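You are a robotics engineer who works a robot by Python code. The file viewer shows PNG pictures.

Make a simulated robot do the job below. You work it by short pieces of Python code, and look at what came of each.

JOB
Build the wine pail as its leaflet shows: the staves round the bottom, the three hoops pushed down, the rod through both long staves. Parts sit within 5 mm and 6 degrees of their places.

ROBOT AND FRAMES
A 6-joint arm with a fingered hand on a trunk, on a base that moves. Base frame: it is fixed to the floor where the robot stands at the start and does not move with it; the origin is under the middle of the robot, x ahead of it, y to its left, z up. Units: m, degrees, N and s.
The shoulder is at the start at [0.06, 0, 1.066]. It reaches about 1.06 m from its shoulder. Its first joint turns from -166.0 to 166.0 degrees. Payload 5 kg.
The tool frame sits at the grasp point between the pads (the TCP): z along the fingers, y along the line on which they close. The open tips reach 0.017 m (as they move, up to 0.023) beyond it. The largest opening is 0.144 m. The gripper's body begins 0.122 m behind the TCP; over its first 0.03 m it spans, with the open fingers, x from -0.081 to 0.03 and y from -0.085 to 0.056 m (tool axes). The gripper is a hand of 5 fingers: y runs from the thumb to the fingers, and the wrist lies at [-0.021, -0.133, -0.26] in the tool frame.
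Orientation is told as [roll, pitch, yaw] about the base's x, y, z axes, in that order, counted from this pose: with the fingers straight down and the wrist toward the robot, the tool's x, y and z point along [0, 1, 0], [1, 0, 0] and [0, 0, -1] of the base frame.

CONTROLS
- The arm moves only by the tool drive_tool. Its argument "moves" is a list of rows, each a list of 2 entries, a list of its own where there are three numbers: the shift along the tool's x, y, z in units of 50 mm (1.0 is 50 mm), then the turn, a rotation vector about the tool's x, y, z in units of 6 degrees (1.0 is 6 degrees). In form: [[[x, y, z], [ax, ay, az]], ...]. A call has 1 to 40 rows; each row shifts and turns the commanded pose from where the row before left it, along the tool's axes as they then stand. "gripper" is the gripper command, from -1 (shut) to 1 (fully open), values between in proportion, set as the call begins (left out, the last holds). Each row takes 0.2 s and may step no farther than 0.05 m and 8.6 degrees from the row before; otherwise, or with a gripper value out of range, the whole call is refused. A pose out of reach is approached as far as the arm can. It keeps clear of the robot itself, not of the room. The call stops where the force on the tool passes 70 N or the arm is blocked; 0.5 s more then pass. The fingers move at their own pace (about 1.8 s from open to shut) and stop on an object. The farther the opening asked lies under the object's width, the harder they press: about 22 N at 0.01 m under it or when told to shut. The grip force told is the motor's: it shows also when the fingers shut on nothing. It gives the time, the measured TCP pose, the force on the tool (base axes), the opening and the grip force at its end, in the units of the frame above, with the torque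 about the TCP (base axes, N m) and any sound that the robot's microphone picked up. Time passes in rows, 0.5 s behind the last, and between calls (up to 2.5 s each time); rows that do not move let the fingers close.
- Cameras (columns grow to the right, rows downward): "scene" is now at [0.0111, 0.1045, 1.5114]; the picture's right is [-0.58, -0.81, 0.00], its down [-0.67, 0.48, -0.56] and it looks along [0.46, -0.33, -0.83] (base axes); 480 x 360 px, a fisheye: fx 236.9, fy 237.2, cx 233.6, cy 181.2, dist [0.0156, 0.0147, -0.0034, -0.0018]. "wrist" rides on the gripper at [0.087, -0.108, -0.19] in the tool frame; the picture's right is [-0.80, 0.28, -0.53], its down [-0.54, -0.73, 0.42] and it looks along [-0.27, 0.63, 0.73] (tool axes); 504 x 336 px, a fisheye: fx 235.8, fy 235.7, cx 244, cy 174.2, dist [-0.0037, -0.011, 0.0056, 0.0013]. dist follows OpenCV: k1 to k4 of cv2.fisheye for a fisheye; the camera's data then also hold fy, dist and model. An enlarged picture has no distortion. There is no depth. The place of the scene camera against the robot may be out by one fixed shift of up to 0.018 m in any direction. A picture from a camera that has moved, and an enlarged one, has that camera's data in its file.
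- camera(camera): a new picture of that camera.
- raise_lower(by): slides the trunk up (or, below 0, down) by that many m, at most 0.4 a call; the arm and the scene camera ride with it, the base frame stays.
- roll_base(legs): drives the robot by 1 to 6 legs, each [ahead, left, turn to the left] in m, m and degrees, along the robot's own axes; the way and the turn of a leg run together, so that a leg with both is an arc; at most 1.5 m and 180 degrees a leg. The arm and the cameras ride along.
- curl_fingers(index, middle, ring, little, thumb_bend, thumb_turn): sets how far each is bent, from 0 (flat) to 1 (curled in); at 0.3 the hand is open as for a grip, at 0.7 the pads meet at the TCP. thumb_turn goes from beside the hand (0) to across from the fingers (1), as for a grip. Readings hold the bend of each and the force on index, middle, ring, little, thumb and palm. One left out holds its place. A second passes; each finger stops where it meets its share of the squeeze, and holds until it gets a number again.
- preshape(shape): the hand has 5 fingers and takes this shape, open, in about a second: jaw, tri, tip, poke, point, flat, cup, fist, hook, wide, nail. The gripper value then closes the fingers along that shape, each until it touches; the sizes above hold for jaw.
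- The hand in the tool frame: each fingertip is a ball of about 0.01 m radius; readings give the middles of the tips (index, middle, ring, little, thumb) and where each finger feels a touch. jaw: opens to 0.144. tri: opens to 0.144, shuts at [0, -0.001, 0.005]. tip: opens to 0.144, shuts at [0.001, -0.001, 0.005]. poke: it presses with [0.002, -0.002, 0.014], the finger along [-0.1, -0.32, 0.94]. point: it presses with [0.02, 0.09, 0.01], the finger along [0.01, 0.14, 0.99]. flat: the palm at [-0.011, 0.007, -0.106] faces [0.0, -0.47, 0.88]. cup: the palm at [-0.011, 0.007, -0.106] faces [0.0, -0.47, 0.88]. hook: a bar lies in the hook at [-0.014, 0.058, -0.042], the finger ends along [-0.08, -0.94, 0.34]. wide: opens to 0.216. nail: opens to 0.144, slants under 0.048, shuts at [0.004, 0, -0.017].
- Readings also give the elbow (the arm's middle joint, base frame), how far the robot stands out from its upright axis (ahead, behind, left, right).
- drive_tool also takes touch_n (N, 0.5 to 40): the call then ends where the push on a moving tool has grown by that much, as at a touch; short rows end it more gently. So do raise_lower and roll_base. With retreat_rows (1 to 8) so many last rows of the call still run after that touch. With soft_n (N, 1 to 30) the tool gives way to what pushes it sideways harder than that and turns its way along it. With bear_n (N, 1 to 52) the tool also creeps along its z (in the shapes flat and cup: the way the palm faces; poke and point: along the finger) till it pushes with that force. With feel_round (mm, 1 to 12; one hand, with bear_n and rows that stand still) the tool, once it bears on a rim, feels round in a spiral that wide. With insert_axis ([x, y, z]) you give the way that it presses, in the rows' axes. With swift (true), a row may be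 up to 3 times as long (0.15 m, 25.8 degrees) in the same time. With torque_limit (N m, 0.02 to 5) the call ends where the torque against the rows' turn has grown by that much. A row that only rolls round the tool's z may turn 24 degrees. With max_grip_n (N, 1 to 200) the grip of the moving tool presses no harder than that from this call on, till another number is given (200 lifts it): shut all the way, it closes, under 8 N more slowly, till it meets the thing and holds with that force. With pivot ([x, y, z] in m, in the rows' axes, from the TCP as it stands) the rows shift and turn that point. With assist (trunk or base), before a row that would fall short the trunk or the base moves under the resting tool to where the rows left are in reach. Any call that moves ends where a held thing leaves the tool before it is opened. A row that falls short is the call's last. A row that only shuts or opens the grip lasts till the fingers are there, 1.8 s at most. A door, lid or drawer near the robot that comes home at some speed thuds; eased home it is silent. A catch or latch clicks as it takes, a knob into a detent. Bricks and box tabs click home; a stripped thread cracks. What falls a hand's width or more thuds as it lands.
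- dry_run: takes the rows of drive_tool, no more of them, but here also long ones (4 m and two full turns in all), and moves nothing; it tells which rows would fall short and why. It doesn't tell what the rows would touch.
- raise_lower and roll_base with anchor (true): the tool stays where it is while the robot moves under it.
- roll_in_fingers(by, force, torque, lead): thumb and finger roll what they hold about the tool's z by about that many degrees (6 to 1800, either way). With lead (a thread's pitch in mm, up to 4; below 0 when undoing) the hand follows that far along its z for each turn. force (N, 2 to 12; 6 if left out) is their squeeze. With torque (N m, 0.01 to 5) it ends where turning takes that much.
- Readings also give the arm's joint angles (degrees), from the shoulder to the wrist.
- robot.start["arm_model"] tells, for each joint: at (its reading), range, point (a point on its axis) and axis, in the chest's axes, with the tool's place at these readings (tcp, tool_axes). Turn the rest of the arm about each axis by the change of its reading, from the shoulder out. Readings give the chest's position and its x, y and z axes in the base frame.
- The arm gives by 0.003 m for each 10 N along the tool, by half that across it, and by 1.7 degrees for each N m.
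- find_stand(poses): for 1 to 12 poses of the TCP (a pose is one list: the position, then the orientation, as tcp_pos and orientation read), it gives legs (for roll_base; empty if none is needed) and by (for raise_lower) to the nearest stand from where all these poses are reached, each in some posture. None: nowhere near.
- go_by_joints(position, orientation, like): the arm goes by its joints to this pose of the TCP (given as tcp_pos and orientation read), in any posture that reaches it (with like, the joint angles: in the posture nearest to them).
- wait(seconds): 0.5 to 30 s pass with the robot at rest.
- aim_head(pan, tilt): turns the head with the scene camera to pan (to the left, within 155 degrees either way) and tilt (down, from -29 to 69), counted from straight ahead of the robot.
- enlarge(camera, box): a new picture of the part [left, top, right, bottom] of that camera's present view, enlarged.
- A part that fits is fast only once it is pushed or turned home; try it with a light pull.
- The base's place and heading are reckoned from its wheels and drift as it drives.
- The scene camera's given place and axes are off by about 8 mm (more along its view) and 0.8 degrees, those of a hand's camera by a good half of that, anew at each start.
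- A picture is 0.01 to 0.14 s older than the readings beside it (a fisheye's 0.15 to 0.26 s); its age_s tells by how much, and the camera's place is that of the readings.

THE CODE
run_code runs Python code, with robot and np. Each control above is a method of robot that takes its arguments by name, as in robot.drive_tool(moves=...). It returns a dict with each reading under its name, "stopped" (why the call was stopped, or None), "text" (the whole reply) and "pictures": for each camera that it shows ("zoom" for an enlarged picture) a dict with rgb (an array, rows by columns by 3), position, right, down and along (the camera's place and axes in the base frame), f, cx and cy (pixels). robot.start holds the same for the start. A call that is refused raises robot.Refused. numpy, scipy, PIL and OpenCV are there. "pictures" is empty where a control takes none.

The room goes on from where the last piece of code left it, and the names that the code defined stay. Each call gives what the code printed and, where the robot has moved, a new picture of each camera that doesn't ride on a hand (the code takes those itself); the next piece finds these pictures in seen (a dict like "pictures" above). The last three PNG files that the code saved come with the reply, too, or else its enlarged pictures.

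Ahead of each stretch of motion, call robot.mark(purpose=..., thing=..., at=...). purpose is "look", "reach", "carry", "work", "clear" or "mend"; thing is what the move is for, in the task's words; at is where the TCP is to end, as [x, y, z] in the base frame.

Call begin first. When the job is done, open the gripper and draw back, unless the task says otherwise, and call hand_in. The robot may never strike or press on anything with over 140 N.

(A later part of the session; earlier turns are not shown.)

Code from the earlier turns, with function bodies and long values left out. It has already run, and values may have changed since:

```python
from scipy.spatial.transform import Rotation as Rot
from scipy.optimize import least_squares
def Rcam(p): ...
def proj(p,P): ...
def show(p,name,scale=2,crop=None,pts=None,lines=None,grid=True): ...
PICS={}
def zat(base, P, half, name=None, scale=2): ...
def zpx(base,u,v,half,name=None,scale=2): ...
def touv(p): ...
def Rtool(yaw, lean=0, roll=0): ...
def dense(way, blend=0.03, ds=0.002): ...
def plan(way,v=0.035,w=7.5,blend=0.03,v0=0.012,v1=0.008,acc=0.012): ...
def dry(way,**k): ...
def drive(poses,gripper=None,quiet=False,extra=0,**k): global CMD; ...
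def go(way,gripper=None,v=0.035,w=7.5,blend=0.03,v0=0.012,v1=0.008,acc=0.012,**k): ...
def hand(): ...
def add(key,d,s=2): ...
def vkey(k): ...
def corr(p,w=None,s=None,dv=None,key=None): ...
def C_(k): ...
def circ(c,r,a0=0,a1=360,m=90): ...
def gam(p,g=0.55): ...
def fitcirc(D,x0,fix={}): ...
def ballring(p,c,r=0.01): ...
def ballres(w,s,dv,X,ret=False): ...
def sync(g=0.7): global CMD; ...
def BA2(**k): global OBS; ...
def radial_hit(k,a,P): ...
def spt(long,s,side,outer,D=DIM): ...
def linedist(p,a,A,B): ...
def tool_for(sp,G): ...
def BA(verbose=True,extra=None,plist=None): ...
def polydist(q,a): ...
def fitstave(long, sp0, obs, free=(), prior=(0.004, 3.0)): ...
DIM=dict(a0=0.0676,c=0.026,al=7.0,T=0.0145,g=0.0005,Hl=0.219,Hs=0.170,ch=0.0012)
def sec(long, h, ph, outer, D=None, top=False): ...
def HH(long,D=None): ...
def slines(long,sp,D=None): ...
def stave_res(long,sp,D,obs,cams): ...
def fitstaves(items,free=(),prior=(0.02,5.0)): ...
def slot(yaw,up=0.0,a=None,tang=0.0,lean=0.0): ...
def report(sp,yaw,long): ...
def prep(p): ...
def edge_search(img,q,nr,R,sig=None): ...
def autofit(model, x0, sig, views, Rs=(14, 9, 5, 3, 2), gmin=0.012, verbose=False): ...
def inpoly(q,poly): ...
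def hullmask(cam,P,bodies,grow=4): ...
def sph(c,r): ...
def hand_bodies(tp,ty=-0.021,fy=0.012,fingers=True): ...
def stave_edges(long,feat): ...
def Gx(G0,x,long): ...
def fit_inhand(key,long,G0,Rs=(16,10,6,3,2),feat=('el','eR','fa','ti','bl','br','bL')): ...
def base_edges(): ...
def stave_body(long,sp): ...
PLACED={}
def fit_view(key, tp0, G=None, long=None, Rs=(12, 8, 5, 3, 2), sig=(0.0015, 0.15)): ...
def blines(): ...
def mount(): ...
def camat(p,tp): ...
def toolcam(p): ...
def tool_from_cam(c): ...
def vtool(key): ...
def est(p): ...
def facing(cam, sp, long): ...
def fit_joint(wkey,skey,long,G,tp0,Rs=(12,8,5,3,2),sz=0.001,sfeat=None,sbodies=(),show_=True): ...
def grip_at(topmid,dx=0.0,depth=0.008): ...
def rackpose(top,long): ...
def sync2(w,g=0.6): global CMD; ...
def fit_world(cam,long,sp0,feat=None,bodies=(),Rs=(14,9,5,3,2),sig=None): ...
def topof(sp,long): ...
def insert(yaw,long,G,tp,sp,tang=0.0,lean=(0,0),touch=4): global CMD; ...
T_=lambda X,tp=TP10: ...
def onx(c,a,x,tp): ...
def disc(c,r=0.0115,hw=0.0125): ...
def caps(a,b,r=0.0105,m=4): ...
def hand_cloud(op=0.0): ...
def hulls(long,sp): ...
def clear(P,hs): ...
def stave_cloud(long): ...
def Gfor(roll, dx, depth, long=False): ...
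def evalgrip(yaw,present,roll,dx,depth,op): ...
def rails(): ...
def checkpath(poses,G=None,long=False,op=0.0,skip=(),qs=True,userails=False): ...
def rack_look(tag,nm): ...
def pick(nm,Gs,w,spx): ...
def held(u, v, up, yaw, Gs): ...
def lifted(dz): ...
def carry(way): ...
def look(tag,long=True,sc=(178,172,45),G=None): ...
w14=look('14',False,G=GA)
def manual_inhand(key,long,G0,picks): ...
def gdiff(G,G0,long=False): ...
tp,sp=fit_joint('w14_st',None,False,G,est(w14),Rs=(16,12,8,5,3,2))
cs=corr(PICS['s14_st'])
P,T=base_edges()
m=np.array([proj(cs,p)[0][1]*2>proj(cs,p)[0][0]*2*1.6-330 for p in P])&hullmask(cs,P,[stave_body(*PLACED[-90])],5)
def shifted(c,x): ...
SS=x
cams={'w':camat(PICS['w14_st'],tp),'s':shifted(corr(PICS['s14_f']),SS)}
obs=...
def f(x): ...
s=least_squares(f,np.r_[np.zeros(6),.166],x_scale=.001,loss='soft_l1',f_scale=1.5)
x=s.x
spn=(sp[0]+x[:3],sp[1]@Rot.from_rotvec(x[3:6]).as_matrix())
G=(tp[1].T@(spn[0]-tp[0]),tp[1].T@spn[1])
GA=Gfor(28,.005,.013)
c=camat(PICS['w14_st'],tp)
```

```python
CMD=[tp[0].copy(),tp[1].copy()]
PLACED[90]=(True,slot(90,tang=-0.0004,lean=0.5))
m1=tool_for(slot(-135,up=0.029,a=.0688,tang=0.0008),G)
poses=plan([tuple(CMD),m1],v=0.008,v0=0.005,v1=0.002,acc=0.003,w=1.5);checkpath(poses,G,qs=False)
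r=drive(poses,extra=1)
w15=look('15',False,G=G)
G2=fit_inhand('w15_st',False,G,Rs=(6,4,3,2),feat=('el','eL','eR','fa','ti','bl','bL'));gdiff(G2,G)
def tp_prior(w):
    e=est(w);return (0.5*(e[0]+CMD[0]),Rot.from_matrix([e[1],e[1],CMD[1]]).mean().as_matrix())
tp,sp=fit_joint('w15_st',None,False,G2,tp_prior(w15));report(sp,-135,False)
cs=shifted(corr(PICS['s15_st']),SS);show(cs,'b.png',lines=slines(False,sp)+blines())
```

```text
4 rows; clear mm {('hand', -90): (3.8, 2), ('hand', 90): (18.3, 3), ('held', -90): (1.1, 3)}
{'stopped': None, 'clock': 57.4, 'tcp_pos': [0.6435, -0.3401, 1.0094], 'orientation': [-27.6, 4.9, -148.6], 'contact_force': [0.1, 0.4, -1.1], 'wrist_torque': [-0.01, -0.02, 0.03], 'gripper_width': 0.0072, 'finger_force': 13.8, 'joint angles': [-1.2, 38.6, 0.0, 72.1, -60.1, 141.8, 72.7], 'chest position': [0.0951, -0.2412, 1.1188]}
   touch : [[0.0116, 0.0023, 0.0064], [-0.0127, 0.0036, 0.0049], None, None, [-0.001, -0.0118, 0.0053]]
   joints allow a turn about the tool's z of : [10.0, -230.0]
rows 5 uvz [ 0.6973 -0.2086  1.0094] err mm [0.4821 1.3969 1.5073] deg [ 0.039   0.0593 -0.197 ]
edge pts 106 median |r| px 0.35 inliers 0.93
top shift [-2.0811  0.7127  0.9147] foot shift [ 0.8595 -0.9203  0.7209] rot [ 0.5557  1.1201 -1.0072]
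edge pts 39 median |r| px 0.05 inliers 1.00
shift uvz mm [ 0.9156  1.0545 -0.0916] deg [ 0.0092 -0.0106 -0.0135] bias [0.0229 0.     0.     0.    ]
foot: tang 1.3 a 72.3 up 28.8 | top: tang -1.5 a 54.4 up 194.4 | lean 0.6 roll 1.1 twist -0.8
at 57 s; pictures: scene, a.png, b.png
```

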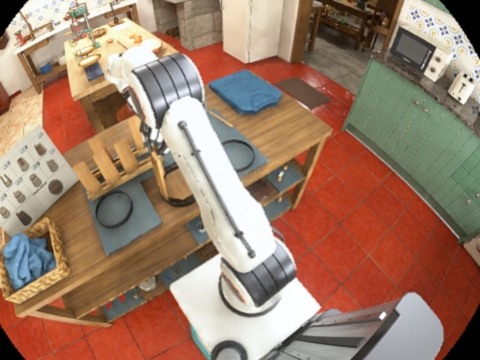

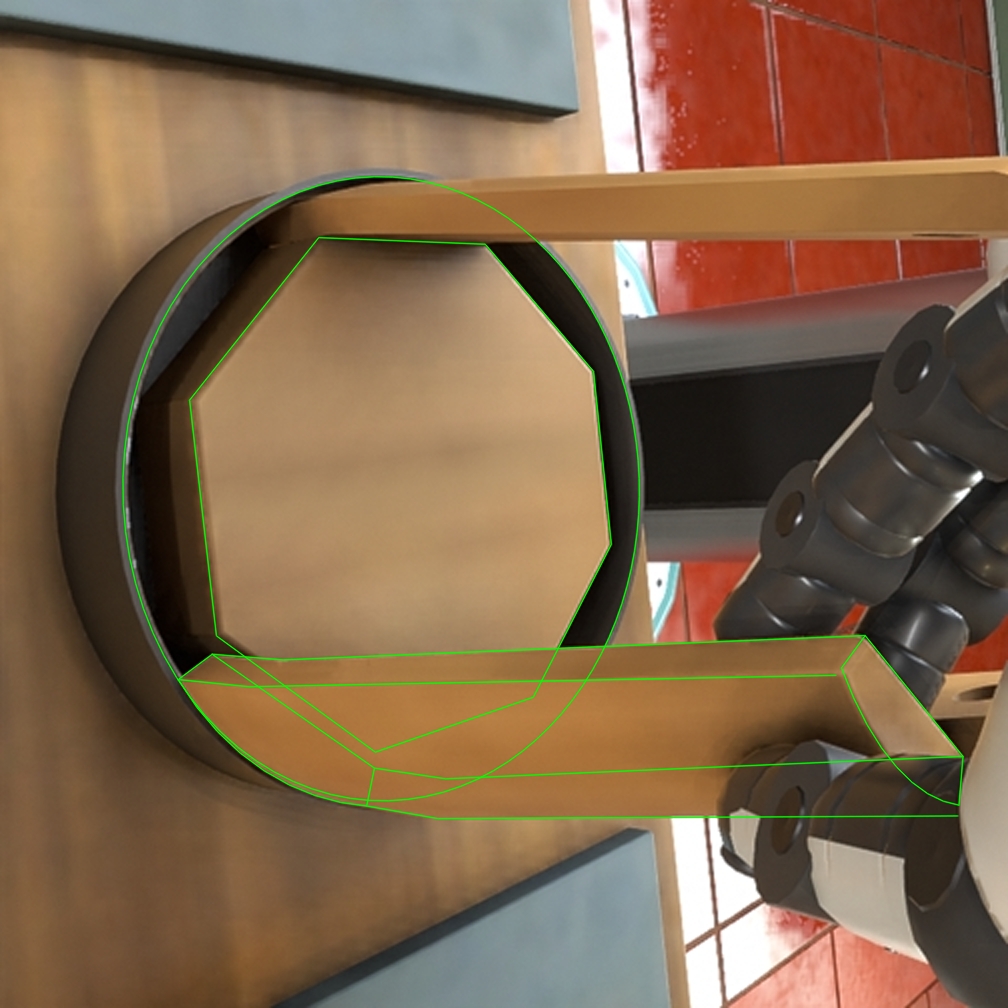

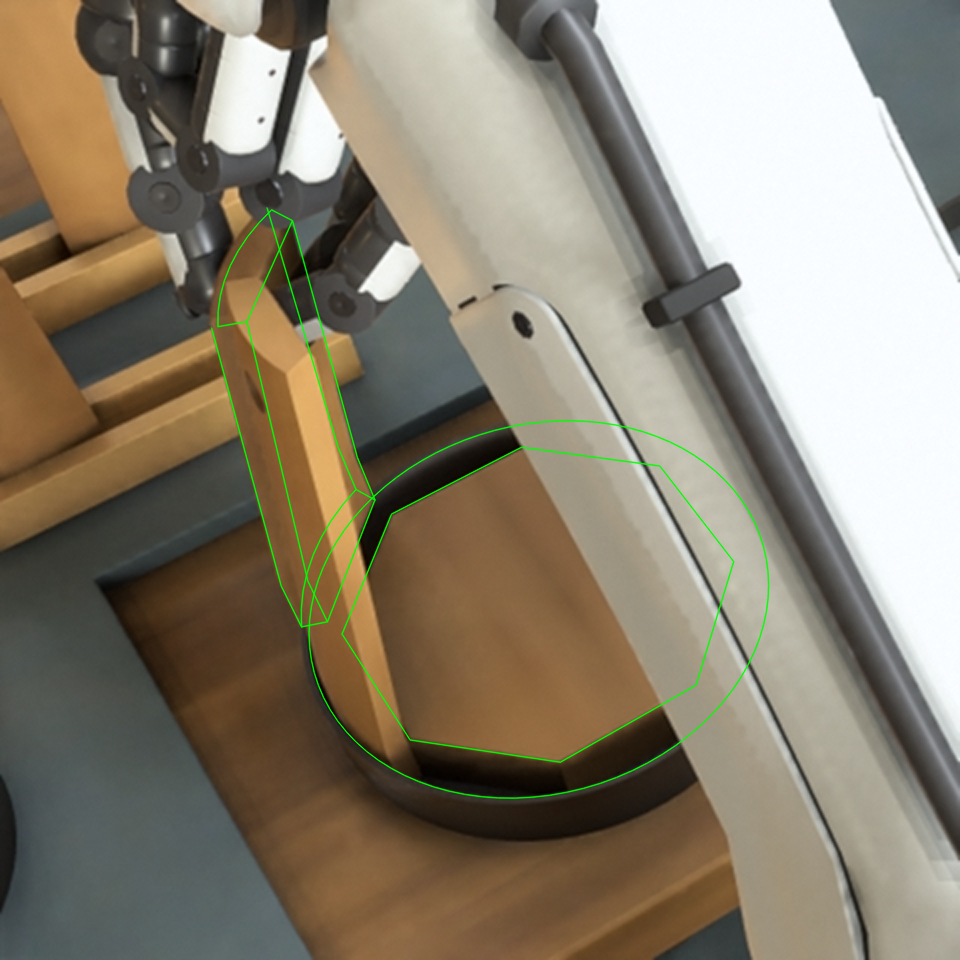

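```python
def fit_inhand(key,long,G0,Rs=(16,10,6,3,2),feat=('el','eR','fa','ti','bl','br','bL'),sig=None):
    cam=toolcam(PICS[key]);P0,T0=stave_edges(long,feat);hb=hand_bodies((np.zeros(3),np.eye(3)),fingers=False)
    m=hullmask(cam,G0[0]+P0@G0[1].T,hb)
    def model(x):
        g=Gx(G0,x,long);return [(cam,g[0]+P0@g[1].T,g[0]+T0@g[1].T,m)]
    x,data=autofit(model,np.zeros(6),np.r_[.002,.002,.0008,np.radians([2,2,3])] if sig is None else sig,[prep(PICS[key])],Rs,verbose=True)
    return Gx(G0,x,long)
TIGHT=np.r_[.0004,.0005,.0003,np.radians([.7,.5,.7])]
G2=fit_inhand('w15_st',False,G,Rs=(6,4,3,2),feat=('el','eL','eR','fa','ti','bl','bL'),sig=TIGHT);gdiff(G2,G)
G3=fit_inhand('w14_st',False,G,Rs=(6,4,3,2),feat=('el','eL','eR','fa','ti','bl','bL'),sig=TIGHT);gdiff(G3,G)
tp,sp=fit_joint('w15_st',None,False,G2,tp_prior(w15));report(sp,-135,False)
report((tp[0]+tp[1]@G[0],tp[1]@G[1]),-135,False);print(touv(tp[0]-CMD[0])*1000,touv(est(w15)[0]-CMD[0])*1000)
show(toolcam(PICS['w15_st']),'b.png',lines=slines(False,G))
PICS['w15_f']=zat(w15,sp[0]+Rtool(-135)@[0.015,-0.005,0],26,'c.png')
```

```text
edge pts 106 median |r| px 0.26 inliers 0.89
top shift [-0.2684 -0.1499 -0.0868] foot shift [ 1.2059 -1.0523 -0.184 ] rot [ 0.3066  0.6304 -1.203 ]
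edge pts 106 median |r| px 0.28 inliers 0.90
top shift [-0.5334 -0.0068 -0.2146] foot shift [ 0.451   0.212  -0.1963] rot [-0.0757  0.3438 -0.0379]
edge pts 39 median |r| px 0.05 inliers 1.00
shift uvz mm [ 0.9156  1.0545 -0.0916] deg [ 0.0092 -0.0106 -0.0135] bias [0.0229 0.     0.     0.    ]
foot: tang 1.7 a 72.4 up 29.7 | top: tang 0.4 a 55.3 up 195.4 | lean 0.3 roll 0.6 twist -1.0
foot: tang 0.5 a 71.4 up 29.5 | top: tang 0.6 a 55.1 up 195.3 | lean 0.0 roll -0.1 twist 0.2
[1.6397 1.8809 0.5112] [1.4482 1.6529 1.2056]
at 57 s; pictures: a.png, b.png, c.png
```

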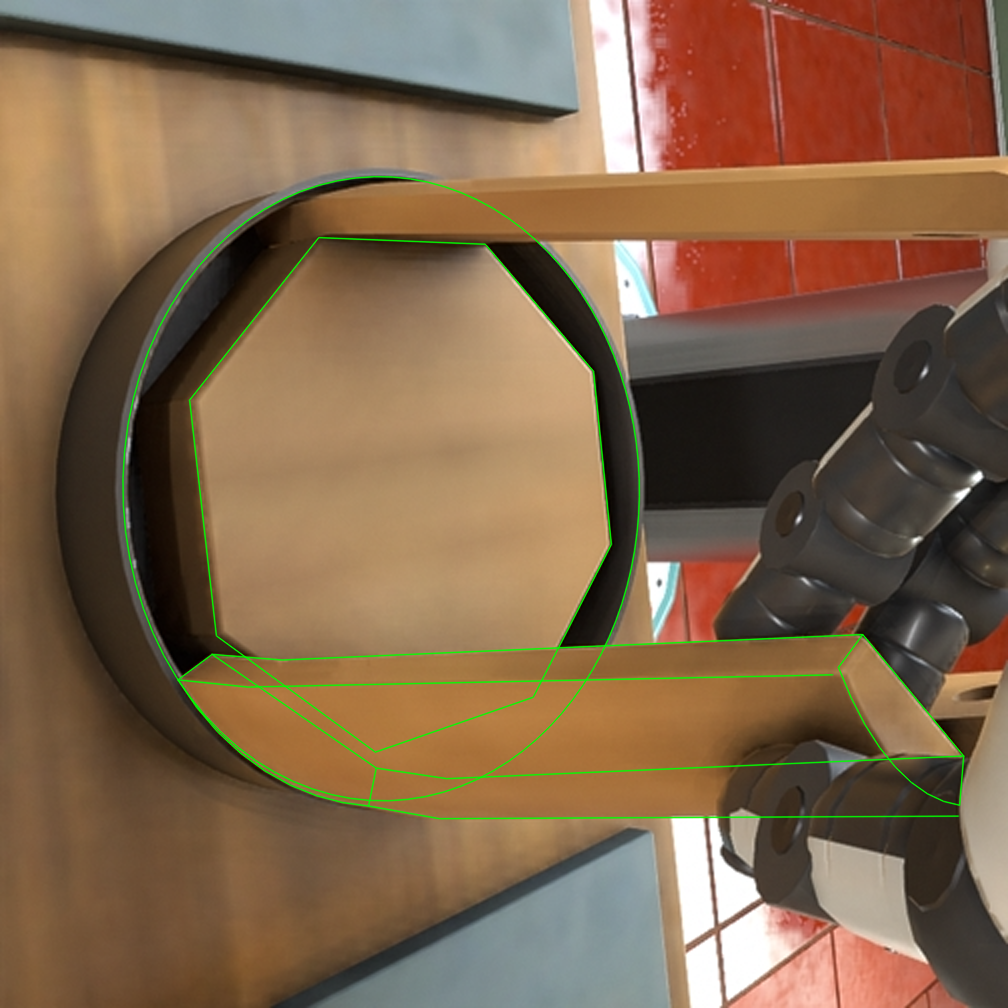

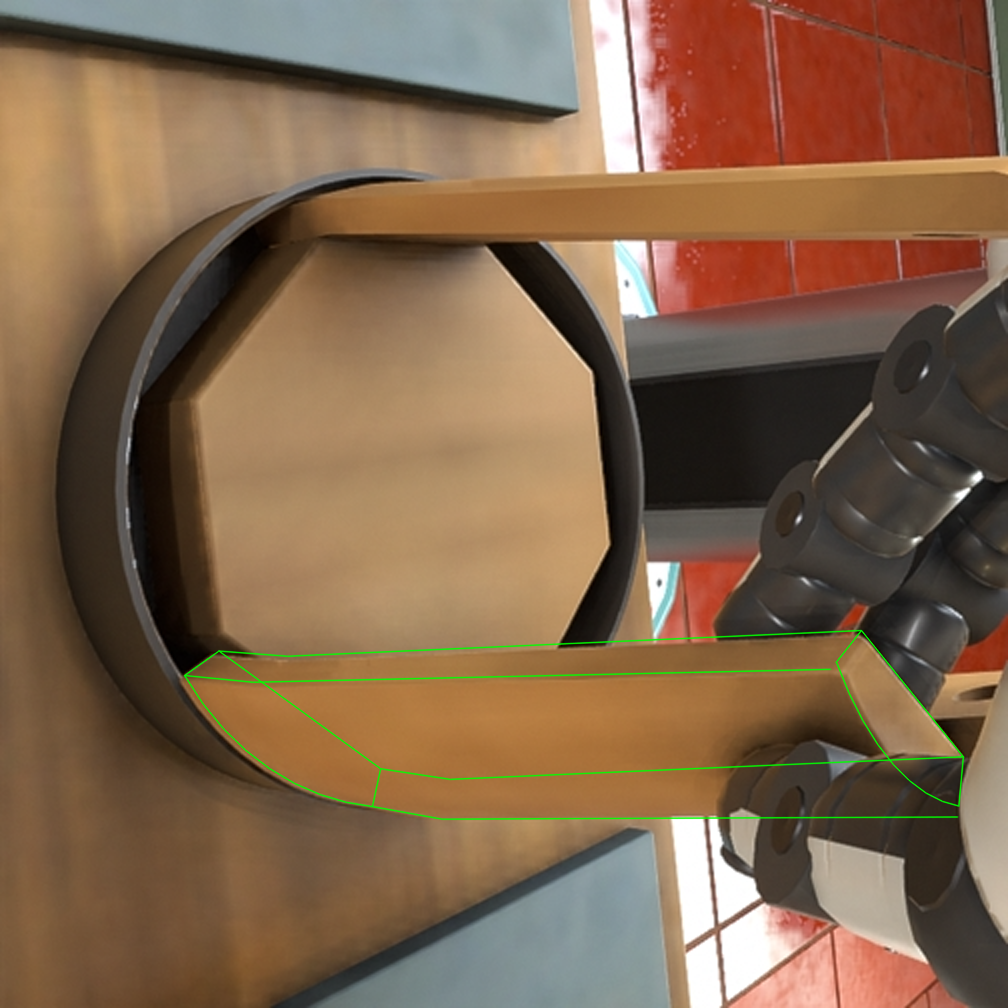

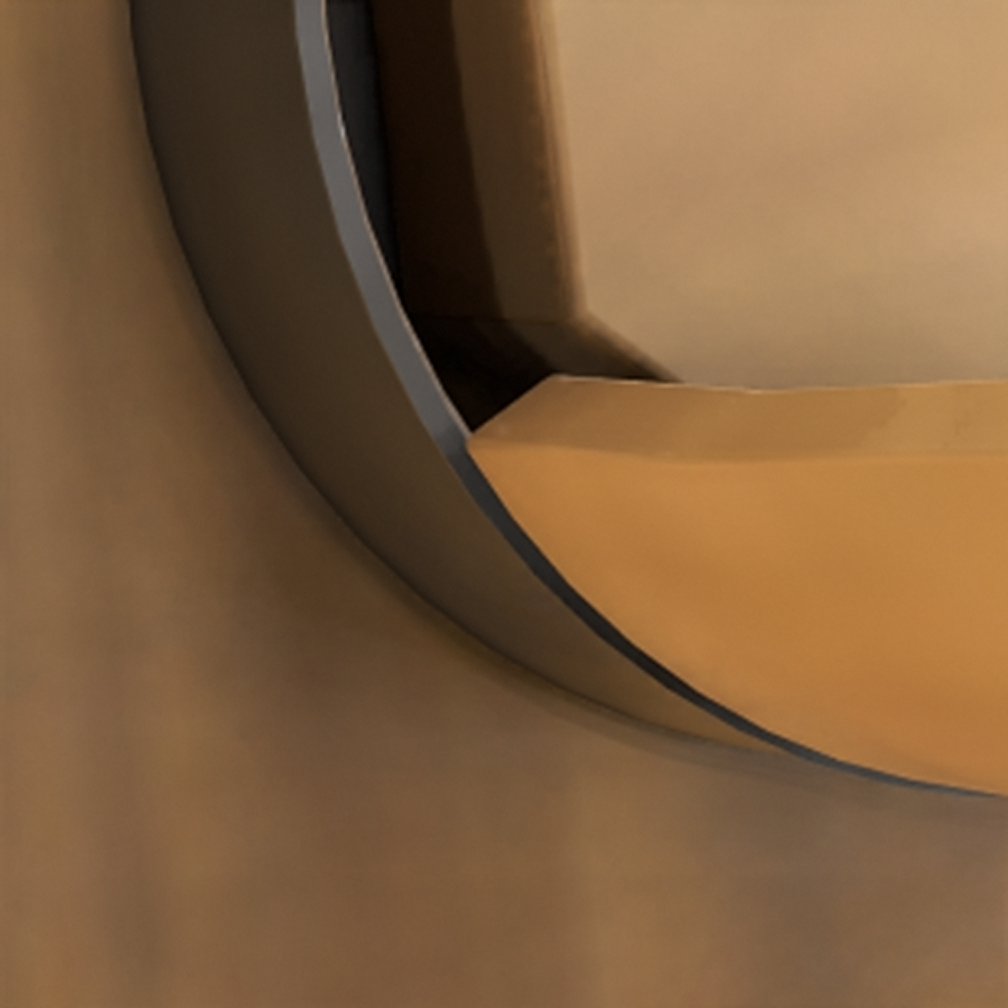

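```python
def insert(yaw,long,G,tp,sp,tang=0.0,lean=(0,0),touch=4,am=.0687):
    global CMD
    CMD=[tp[0].copy(),tp[1].copy()]
    mouth=tool_for(slot(yaw,up=0.0275,a=am,tang=tang,lean=lean[0]),G)
    first=plan([tuple(CMD),mouth],v=0.005,v0=0.003,v1=0.0015,acc=0.002,w=1.0)
    seq=[(0.026,am),(0.0235,am),(0.020,am),(0.015,.0684),(0.010,.0682),(0.005,.068),(0.002,.0679),(0.0,.0679),(-0.002,.0679),(-0.004,.0679)]
    poses=first+[tool_for(slot(yaw,up=u_,a=a_,tang=tang,lean=lean[0]+(lean[1]-lean[0])*np.clip((0.023-u_)/0.02,0,1)),G) for u_,a_ in seq]
    r=drive(poses,touch_n=touch);hand();return r
def verify(tag,yaw,G,long=False,feat=('el','eL','eR','ti','bl')):
    w=look(tag,long,G=G)
    G3=fit_inhand('w'+tag+'_st',long,G,Rs=(6,4,3,2),feat=feat,sig=TIGHT*[1.5,2,3,1.5,1.5,1.5]);gdiff(G3,G,long)
    tp,sp=fit_joint('w'+tag+'_st',None,long,G3,est(w));report(sp,yaw,long)
    cs=shifted(corr(PICS['s'+tag+'_st']),SS);show(cs,'b.png',lines=slines(long,sp))
    return w,G3,tp,sp
G=G2
r=insert(-135,False,G,tp,sp,tang=0.0003)
w16,G3,tp,sp=verify('16',-135,G)
```

```text
{'stopped': "stopped in row 8: the force on the tool changed by as much as was asked; the commanded pose now lies on the row's line, as far along as the tool got", 'clock': 59.5, 'tcp_pos': [0.6408, -0.3431, 0.9989], 'orientation': [-28.0, 4.4, -149.6], 'contact_force': [0.0, 0.5, -1.5], 'wrist_torque': [-0.02, -0.02, -0.02], 'gripper_width': 0.0069, 'finger_force': 14.0, 'joint angles': [-0.7, 39.3, 0.0, 72.7, -58.9, 140.6, 74.2], 'chest position': [0.0952, -0.2412, 1.1187]}
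   touch : [[0.0124, 0.0021, 0.0059], [-0.0132, 0.0044, 0.0049], None, None, [-0.001, -0.0116, 0.0055]]
   joints allow a turn about the tool's z of : [20.0, -230.0]
   stopped in row 8 : the force on the tool changed by as much as was asked; the commanded pose now lies on the row's line, as far along as the tool got
rows 13 uvz [ 0.6952 -0.2121  0.9989] err mm [0. 0. 0.] deg [0. 0. 0.]
{'shape': 'tri', 'bend': [0.7, 0.69, 1.0, 1.0, 0.66, 1.0], 'finger forces': [8.1, 5.6, 0.0, 0.0, 13.6, 0.1], 'fingertips': [[0.0133, 0.0097, 0.0058], [-0.0125, 0.0125, 0.0062], [-0.0348, -0.0069, -0.0938], [-0.0522, -0.0078, -0.0998], [-0.0007, -0.0199, 0.0047]], 'gripper_width': 0.0069, 'finger_force': 14.0}
edge pts 82 median |r| px 0.42 inliers 0.94
top shift [-0.0914  0.2333  0.0862] foot shift [-1.1747  0.0472  0.0644] rot [ 0.0644 -0.3711 -0.033 ]
edge pts 39 median |r| px 0.01 inliers 1.00
shift uvz mm [-0.3404  0.0679  0.0843] deg [-0.0007  0.0135 -0.013 ] bias [-0.0582  0.      0.      0.    ]
foot: tang 0.5 a 66.5 up 19.5 | top: tang 1.2 a 50.7 up 185.3 | lean -0.1 roll -0.2 twist -0.0
at 60 s; pictures: scene, a.png, b.png
```

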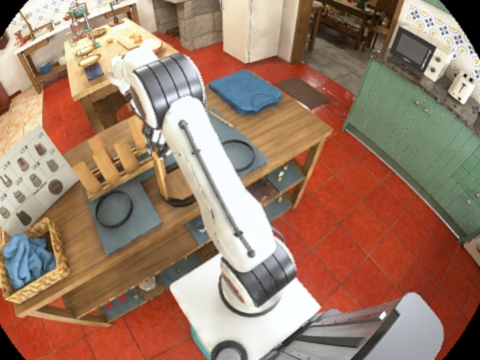

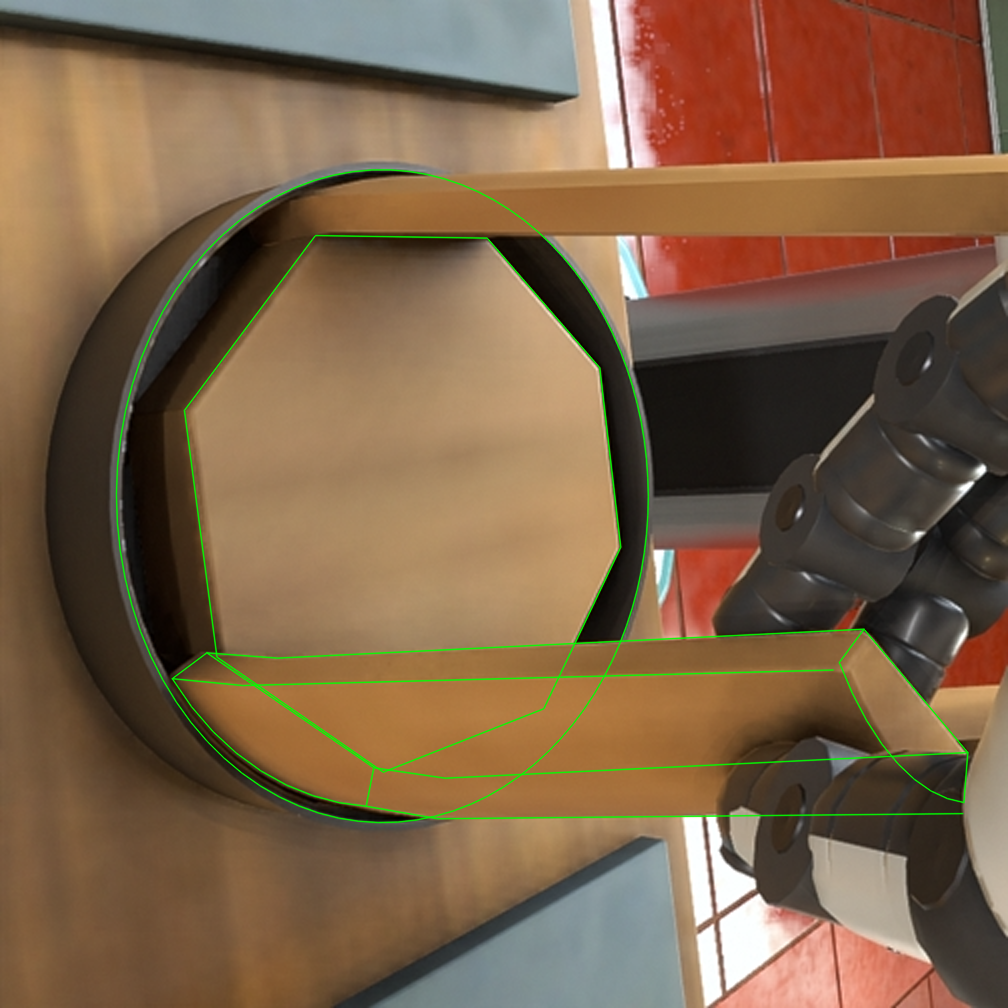

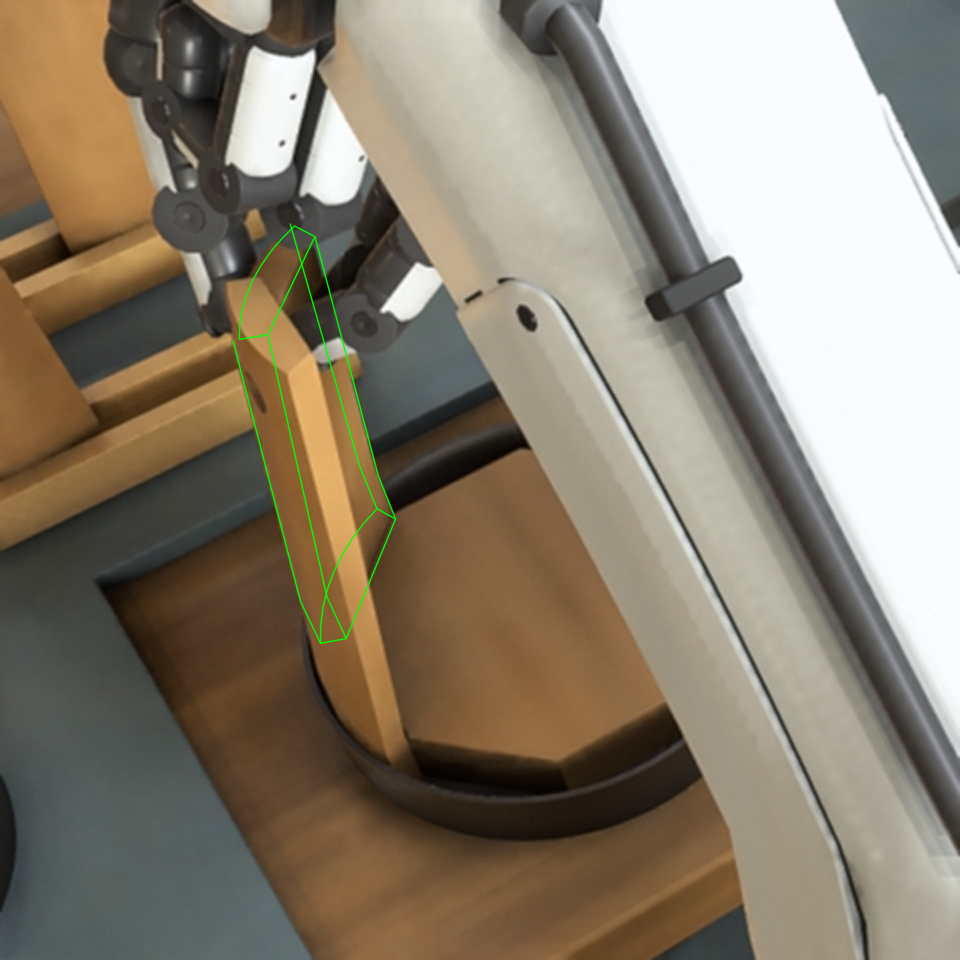

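```python
def nudge_down(yaw,out,tang,depth,lift=0.001,inw=0.0007,touch=4):
    global CMD
    Rh=Rtool(yaw);p0,R0_=CMD
    d=Rh[:,0]*tang-Rh[:,1]*out
    zs=[z for z in (0.002,0.005,0.009,0.013,0.017) if z<depth-0.003]+[depth-0.002,depth,depth+0.002,depth+0.004]
    poses=[(p0+d*0.7+[0,0,lift],R0_),(p0+d+[0,0,lift*0.7],R0_)]+[(p0+d+Rh[:,1]*inw*np.clip((z-0.005)/0.012,0,1)-[0,0,z],R0_) for z in zs]
    r=drive(poses,touch_n=touch);hand();return r
G=G3;CMD=[*tp]
r=nudge_down(-135,0.0021,-0.0002,0.0205)
w17,G3,tp,sp=verify('17',-135,G)
```

```text
{'stopped': "stopped in row 4: the force on the tool changed by as much as was asked; the commanded pose now lies on the row's line, as far along as the tool got", 'clock': 60.9, 'tcp_pos': [0.6423, -0.3414, 0.9981], 'orientation': [-28.1, 4.4, -149.7], 'contact_force': [-0.3, 1.3, 0.1], 'wrist_torque': [0.04, 0.01, -0.01], 'gripper_width': 0.0076, 'finger_force': 13.9, 'joint angles': [-0.9, 39.6, 0.0, 72.2, -59.1, 140.9, 74.0], 'chest position': [0.0952, -0.2412, 1.1188]}
   touch : [[0.0126, 0.0017, 0.0051], [-0.0128, 0.0039, 0.0049], None, None, [-0.0011, -0.0116, 0.0045]]
   joints allow a turn about the tool's z of : [10.0, -230.0]
   stopped in row 4 : the force on the tool changed by as much as was asked; the commanded pose now lies on the row's line, as far along as the tool got
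rows 11 uvz [ 0.6964 -0.2101  0.9981] err mm [0. 0. 0.] deg [0. 0. 0.]
{'shape': 'tri', 'bend': [0.7, 0.69, 1.0, 1.0, 0.66, 1.0], 'finger forces': [8.1, 5.4, 0.1, 0.1, 13.6, 0.0], 'fingertips': [[0.0116, 0.0107, 0.0051], [-0.0128, 0.0115, 0.0045], [-0.0348, -0.0069, -0.0938], [-0.0522, -0.0078, -0.0998], [0.0001, -0.0208, 0.0036]], 'gripper_width': 0.0076, 'finger_force': 13.9}
edge pts 80 median |r| px 0.48 inliers 1.00
top shift [-0.2444 -0.1498  0.1437] foot shift [-0.4639  2.1863  0.3552] rot [-0.807  -0.1049  0.3215]
edge pts 39 median |r| px 0.02 inliers 1.00
shift uvz mm [-0.9635 -0.3245  0.109 ] deg [-0.011   0.0135 -0.0039] bias [0.0152 0.     0.     0.    ]
foot: tang -0.2 a 66.2 up 19.1 | top: tang 0.9 a 52.6 up 185.1 | lean -0.9 roll -0.4 twist 0.3
at 61 s; pictures: scene, a.png, b.png
```

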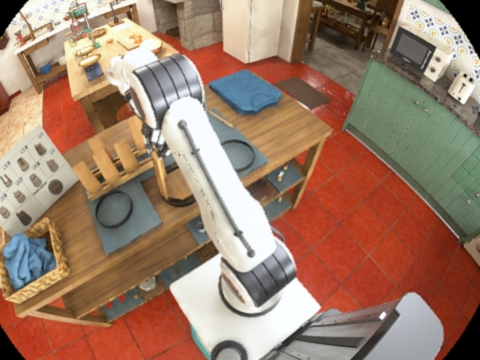

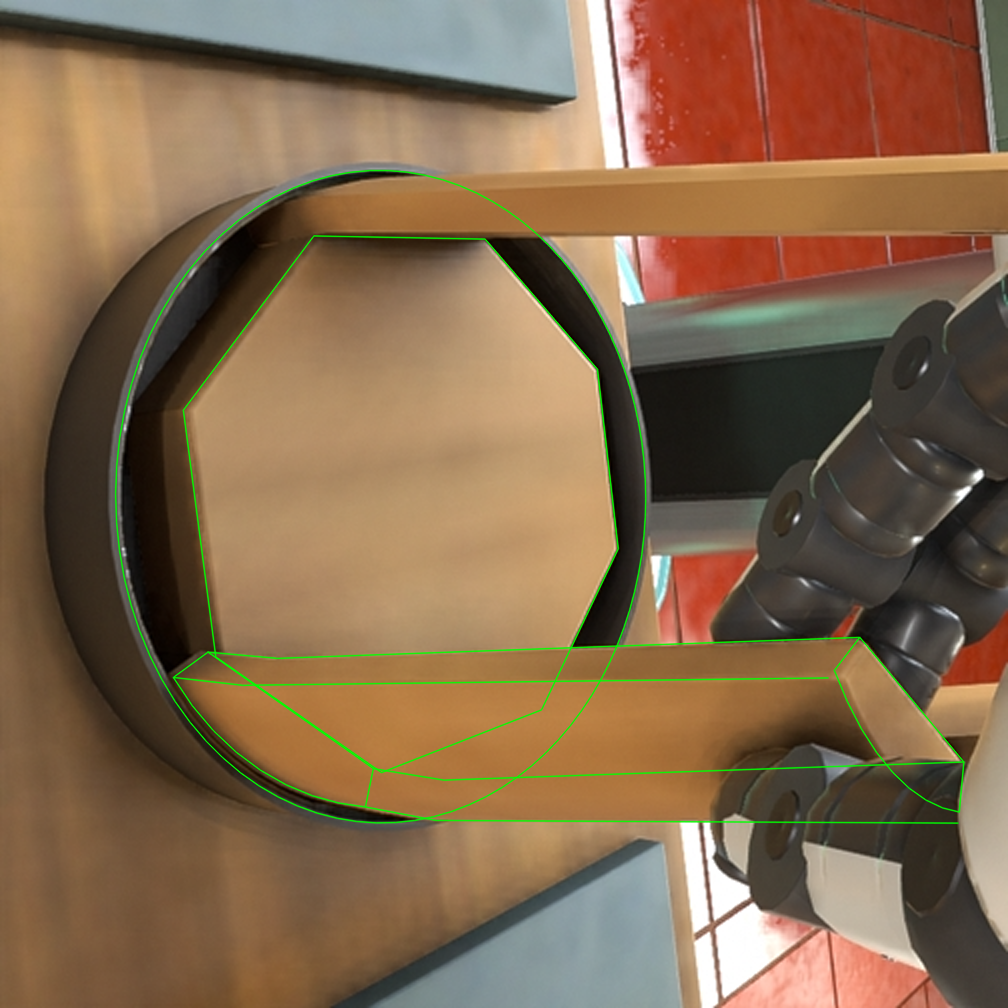

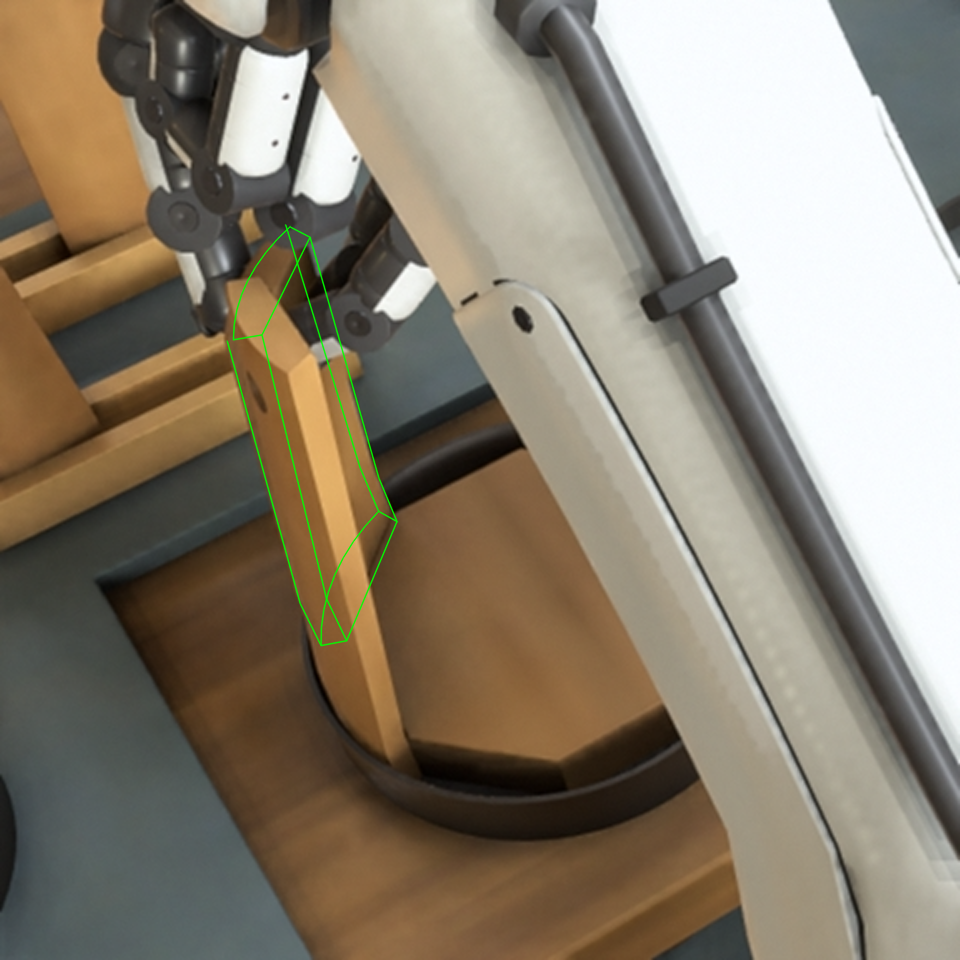

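```python
robot.mark(purpose='mend',thing='short stave',at=list(map(float,tool_for(slot(-135),G)[0])))
G=G3;CMD=[*tp];tp17=tp
r=drive([lifted(0.003),lifted(0.005)],extra=1)
w18=look('18',False,G=G)
G2=fit_inhand('w18_st',False,G,Rs=(8,6,4,3,2),feat=('el','eL','eR','fa','ti','bl','bL'),sig=TIGHT*[1,1,1,2,1,1]);gdiff(G2,G)
tp,sp=fit_joint('w18_st',None,False,G2,tp_prior(w18));report(sp,-135,False);print(touv(tp[0]-CMD[0])*1000)
PICS['w18_f']=zat(w18,sp[0]+Rtool(-135)@[0.015,-0.005,0],26,'c.png')
```

```text
{'stopped': None, 'clock': 61.7, 'tcp_pos': [0.6428, -0.3425, 1.0031], 'orientation': [-28.1, 4.4, -149.6], 'contact_force': [-0.2, 0.7, -0.7], 'wrist_torque': [0.01, 0.02, -0.03], 'gripper_width': 0.0076, 'finger_force': 14.4, 'joint angles': [-0.9, 39.2, 0.0, 72.2, -59.6, 141.5, 73.5], 'chest position': [0.0953, -0.2412, 1.1188]}
   touch : [[0.0119, 0.0026, 0.0044], [-0.0126, 0.0041, 0.0067], None, None, [-0.0013, -0.0123, 0.0049]]
   joints allow a turn about the tool's z of : [10.0, -230.0]
rows 3 uvz [ 0.6971 -0.2111  1.0031] err mm [-0.3477 -0.2522 -0.1503] deg [-0.0011  0.0435  0.1077]
edge pts 106 median |r| px 0.28 inliers 0.92
top shift [-0.421   0.019   0.0119] foot shift [ 4.9203 -1.3904 -0.218 ] rot [0.4903 1.8284 0.1811]
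edge pts 38 median |r| px 0.03 inliers 1.00
shift uvz mm [-0.3469 -0.1078 -0.004 ] deg [-0.0108  0.0067 -0.0105] bias [0.3327 0.     0.     0.    ]
foot: tang 4.9 a 67.4 up 23.6 | top: tang 0.7 a 52.4 up 189.5 | lean -0.4 roll 1.4 twist 0.5
[-0.0082 -0.2274 -0.624 ]
at 62 s; pictures: scene, a.png, c.png
```

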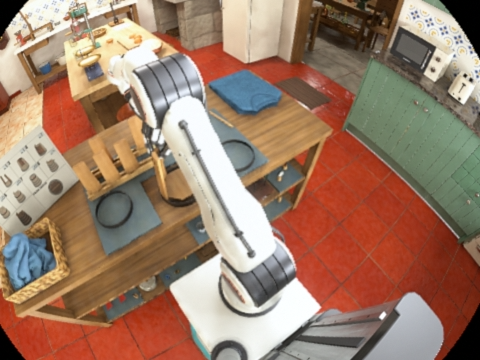

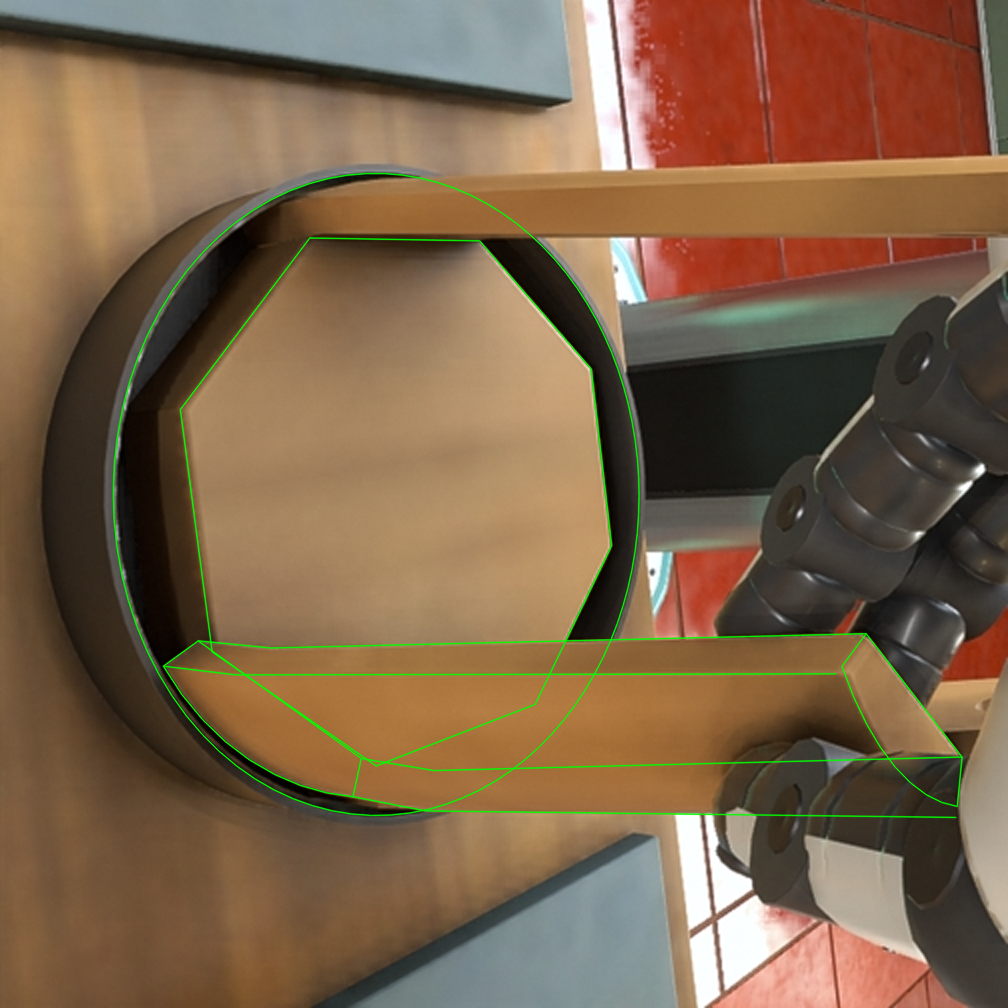

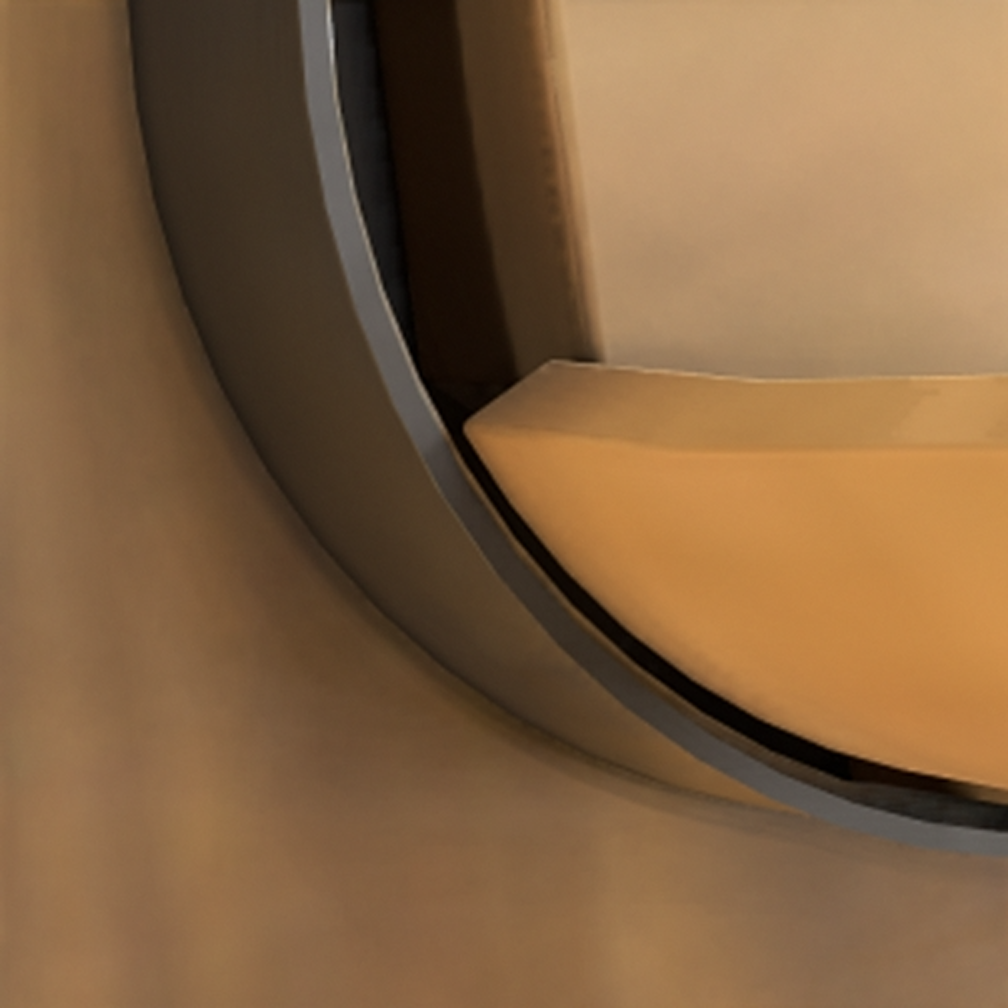

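```python
G=G2;CMD=[*tp]
t=tool_for(slot(-135,up=0.0245,a=.0691,tang=0.0008),G);tu=tool_for(slot(-135,up=0.027,a=.0691,tang=0.0008),G)
r=drive([((CMD[0]+tu[0])/2+[0,0,.001],Rot.from_matrix([CMD[1],tu[1]]).mean().as_matrix()),tu,t],extra=1)
def measure(tag,yaw,G,long=False,loose=(1,1,1,2,2,1.5),Rs=(8,6,4,3,2),feat=('el','eL','eR','fa','ti','bl','bL')):
    w=look(tag,long,G=G)
    G2=fit_inhand('w'+tag+'_st',long,G,Rs=Rs,feat=feat,sig=TIGHT*loose);gdiff(G2,G,long)
    tp,sp=fit_joint('w'+tag+'_st',None,long,G2,tp_prior(w));report(sp,yaw,long);print('tool - cmd',touv(tp[0]-CMD[0])*1000)
    PICS['w'+tag+'_f']=zat(w,sp[0]+Rtool(yaw)@[0.008,-0.005,0],30,'c.png')
    return w,G2,tp,sp
w19,G2,tp,sp=measure('19',-135,G)
```

```text
{'stopped': None, 'clock': 62.6, 'tcp_pos': [0.6425, -0.3406, 1.0028], 'orientation': [-29.5, 4.9, -149.5], 'contact_force': [0.2, 0.0, -0.5], 'wrist_torque': [-0.05, 0.0, 0.02], 'gripper_width': 0.0076, 'finger_force': 14.0, 'joint angles': [-0.5, 40.0, 0.0, 71.1, -60.5, 143.5, 70.7], 'chest position': [0.0953, -0.2412, 1.1188]}
   touch : [[0.0111, 0.0016, 0.0048], [-0.0127, 0.0042, 0.0063], None, None, [-0.0012, -0.0123, 0.0055]]
   joints allow a turn about the tool's z of : [10.0, -230.0]
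rows 4 uvz [ 0.6964 -0.2093  1.0028] err mm [-1.009   1.3223 -0.5416] deg [ 0.0386 -0.114  -0.1953]
edge pts 106 median |r| px 0.29 inliers 0.88
top shift [-0.247  -0.0349  0.0389] foot shift [2.9117 0.7312 0.0819] rot [-0.2715  1.159  -0.709 ]
edge pts 38 median |r| px 0.02 inliers 1.00
shift uvz mm [-1.1519  0.2272  0.224 ] deg [ 0.0028  0.0209 -0.0078] bias [-0.2324  0.      0.      0.    ]
foot: tang 2.5 a 68.3 up 24.5 | top: tang -0.7 a 52.8 up 190.3 | lean -0.2 roll 1.2 twist -0.6
tool - cmd [-1.0203  0.7554  0.0577]
at 63 s; pictures: scene, a.png, c.png
```

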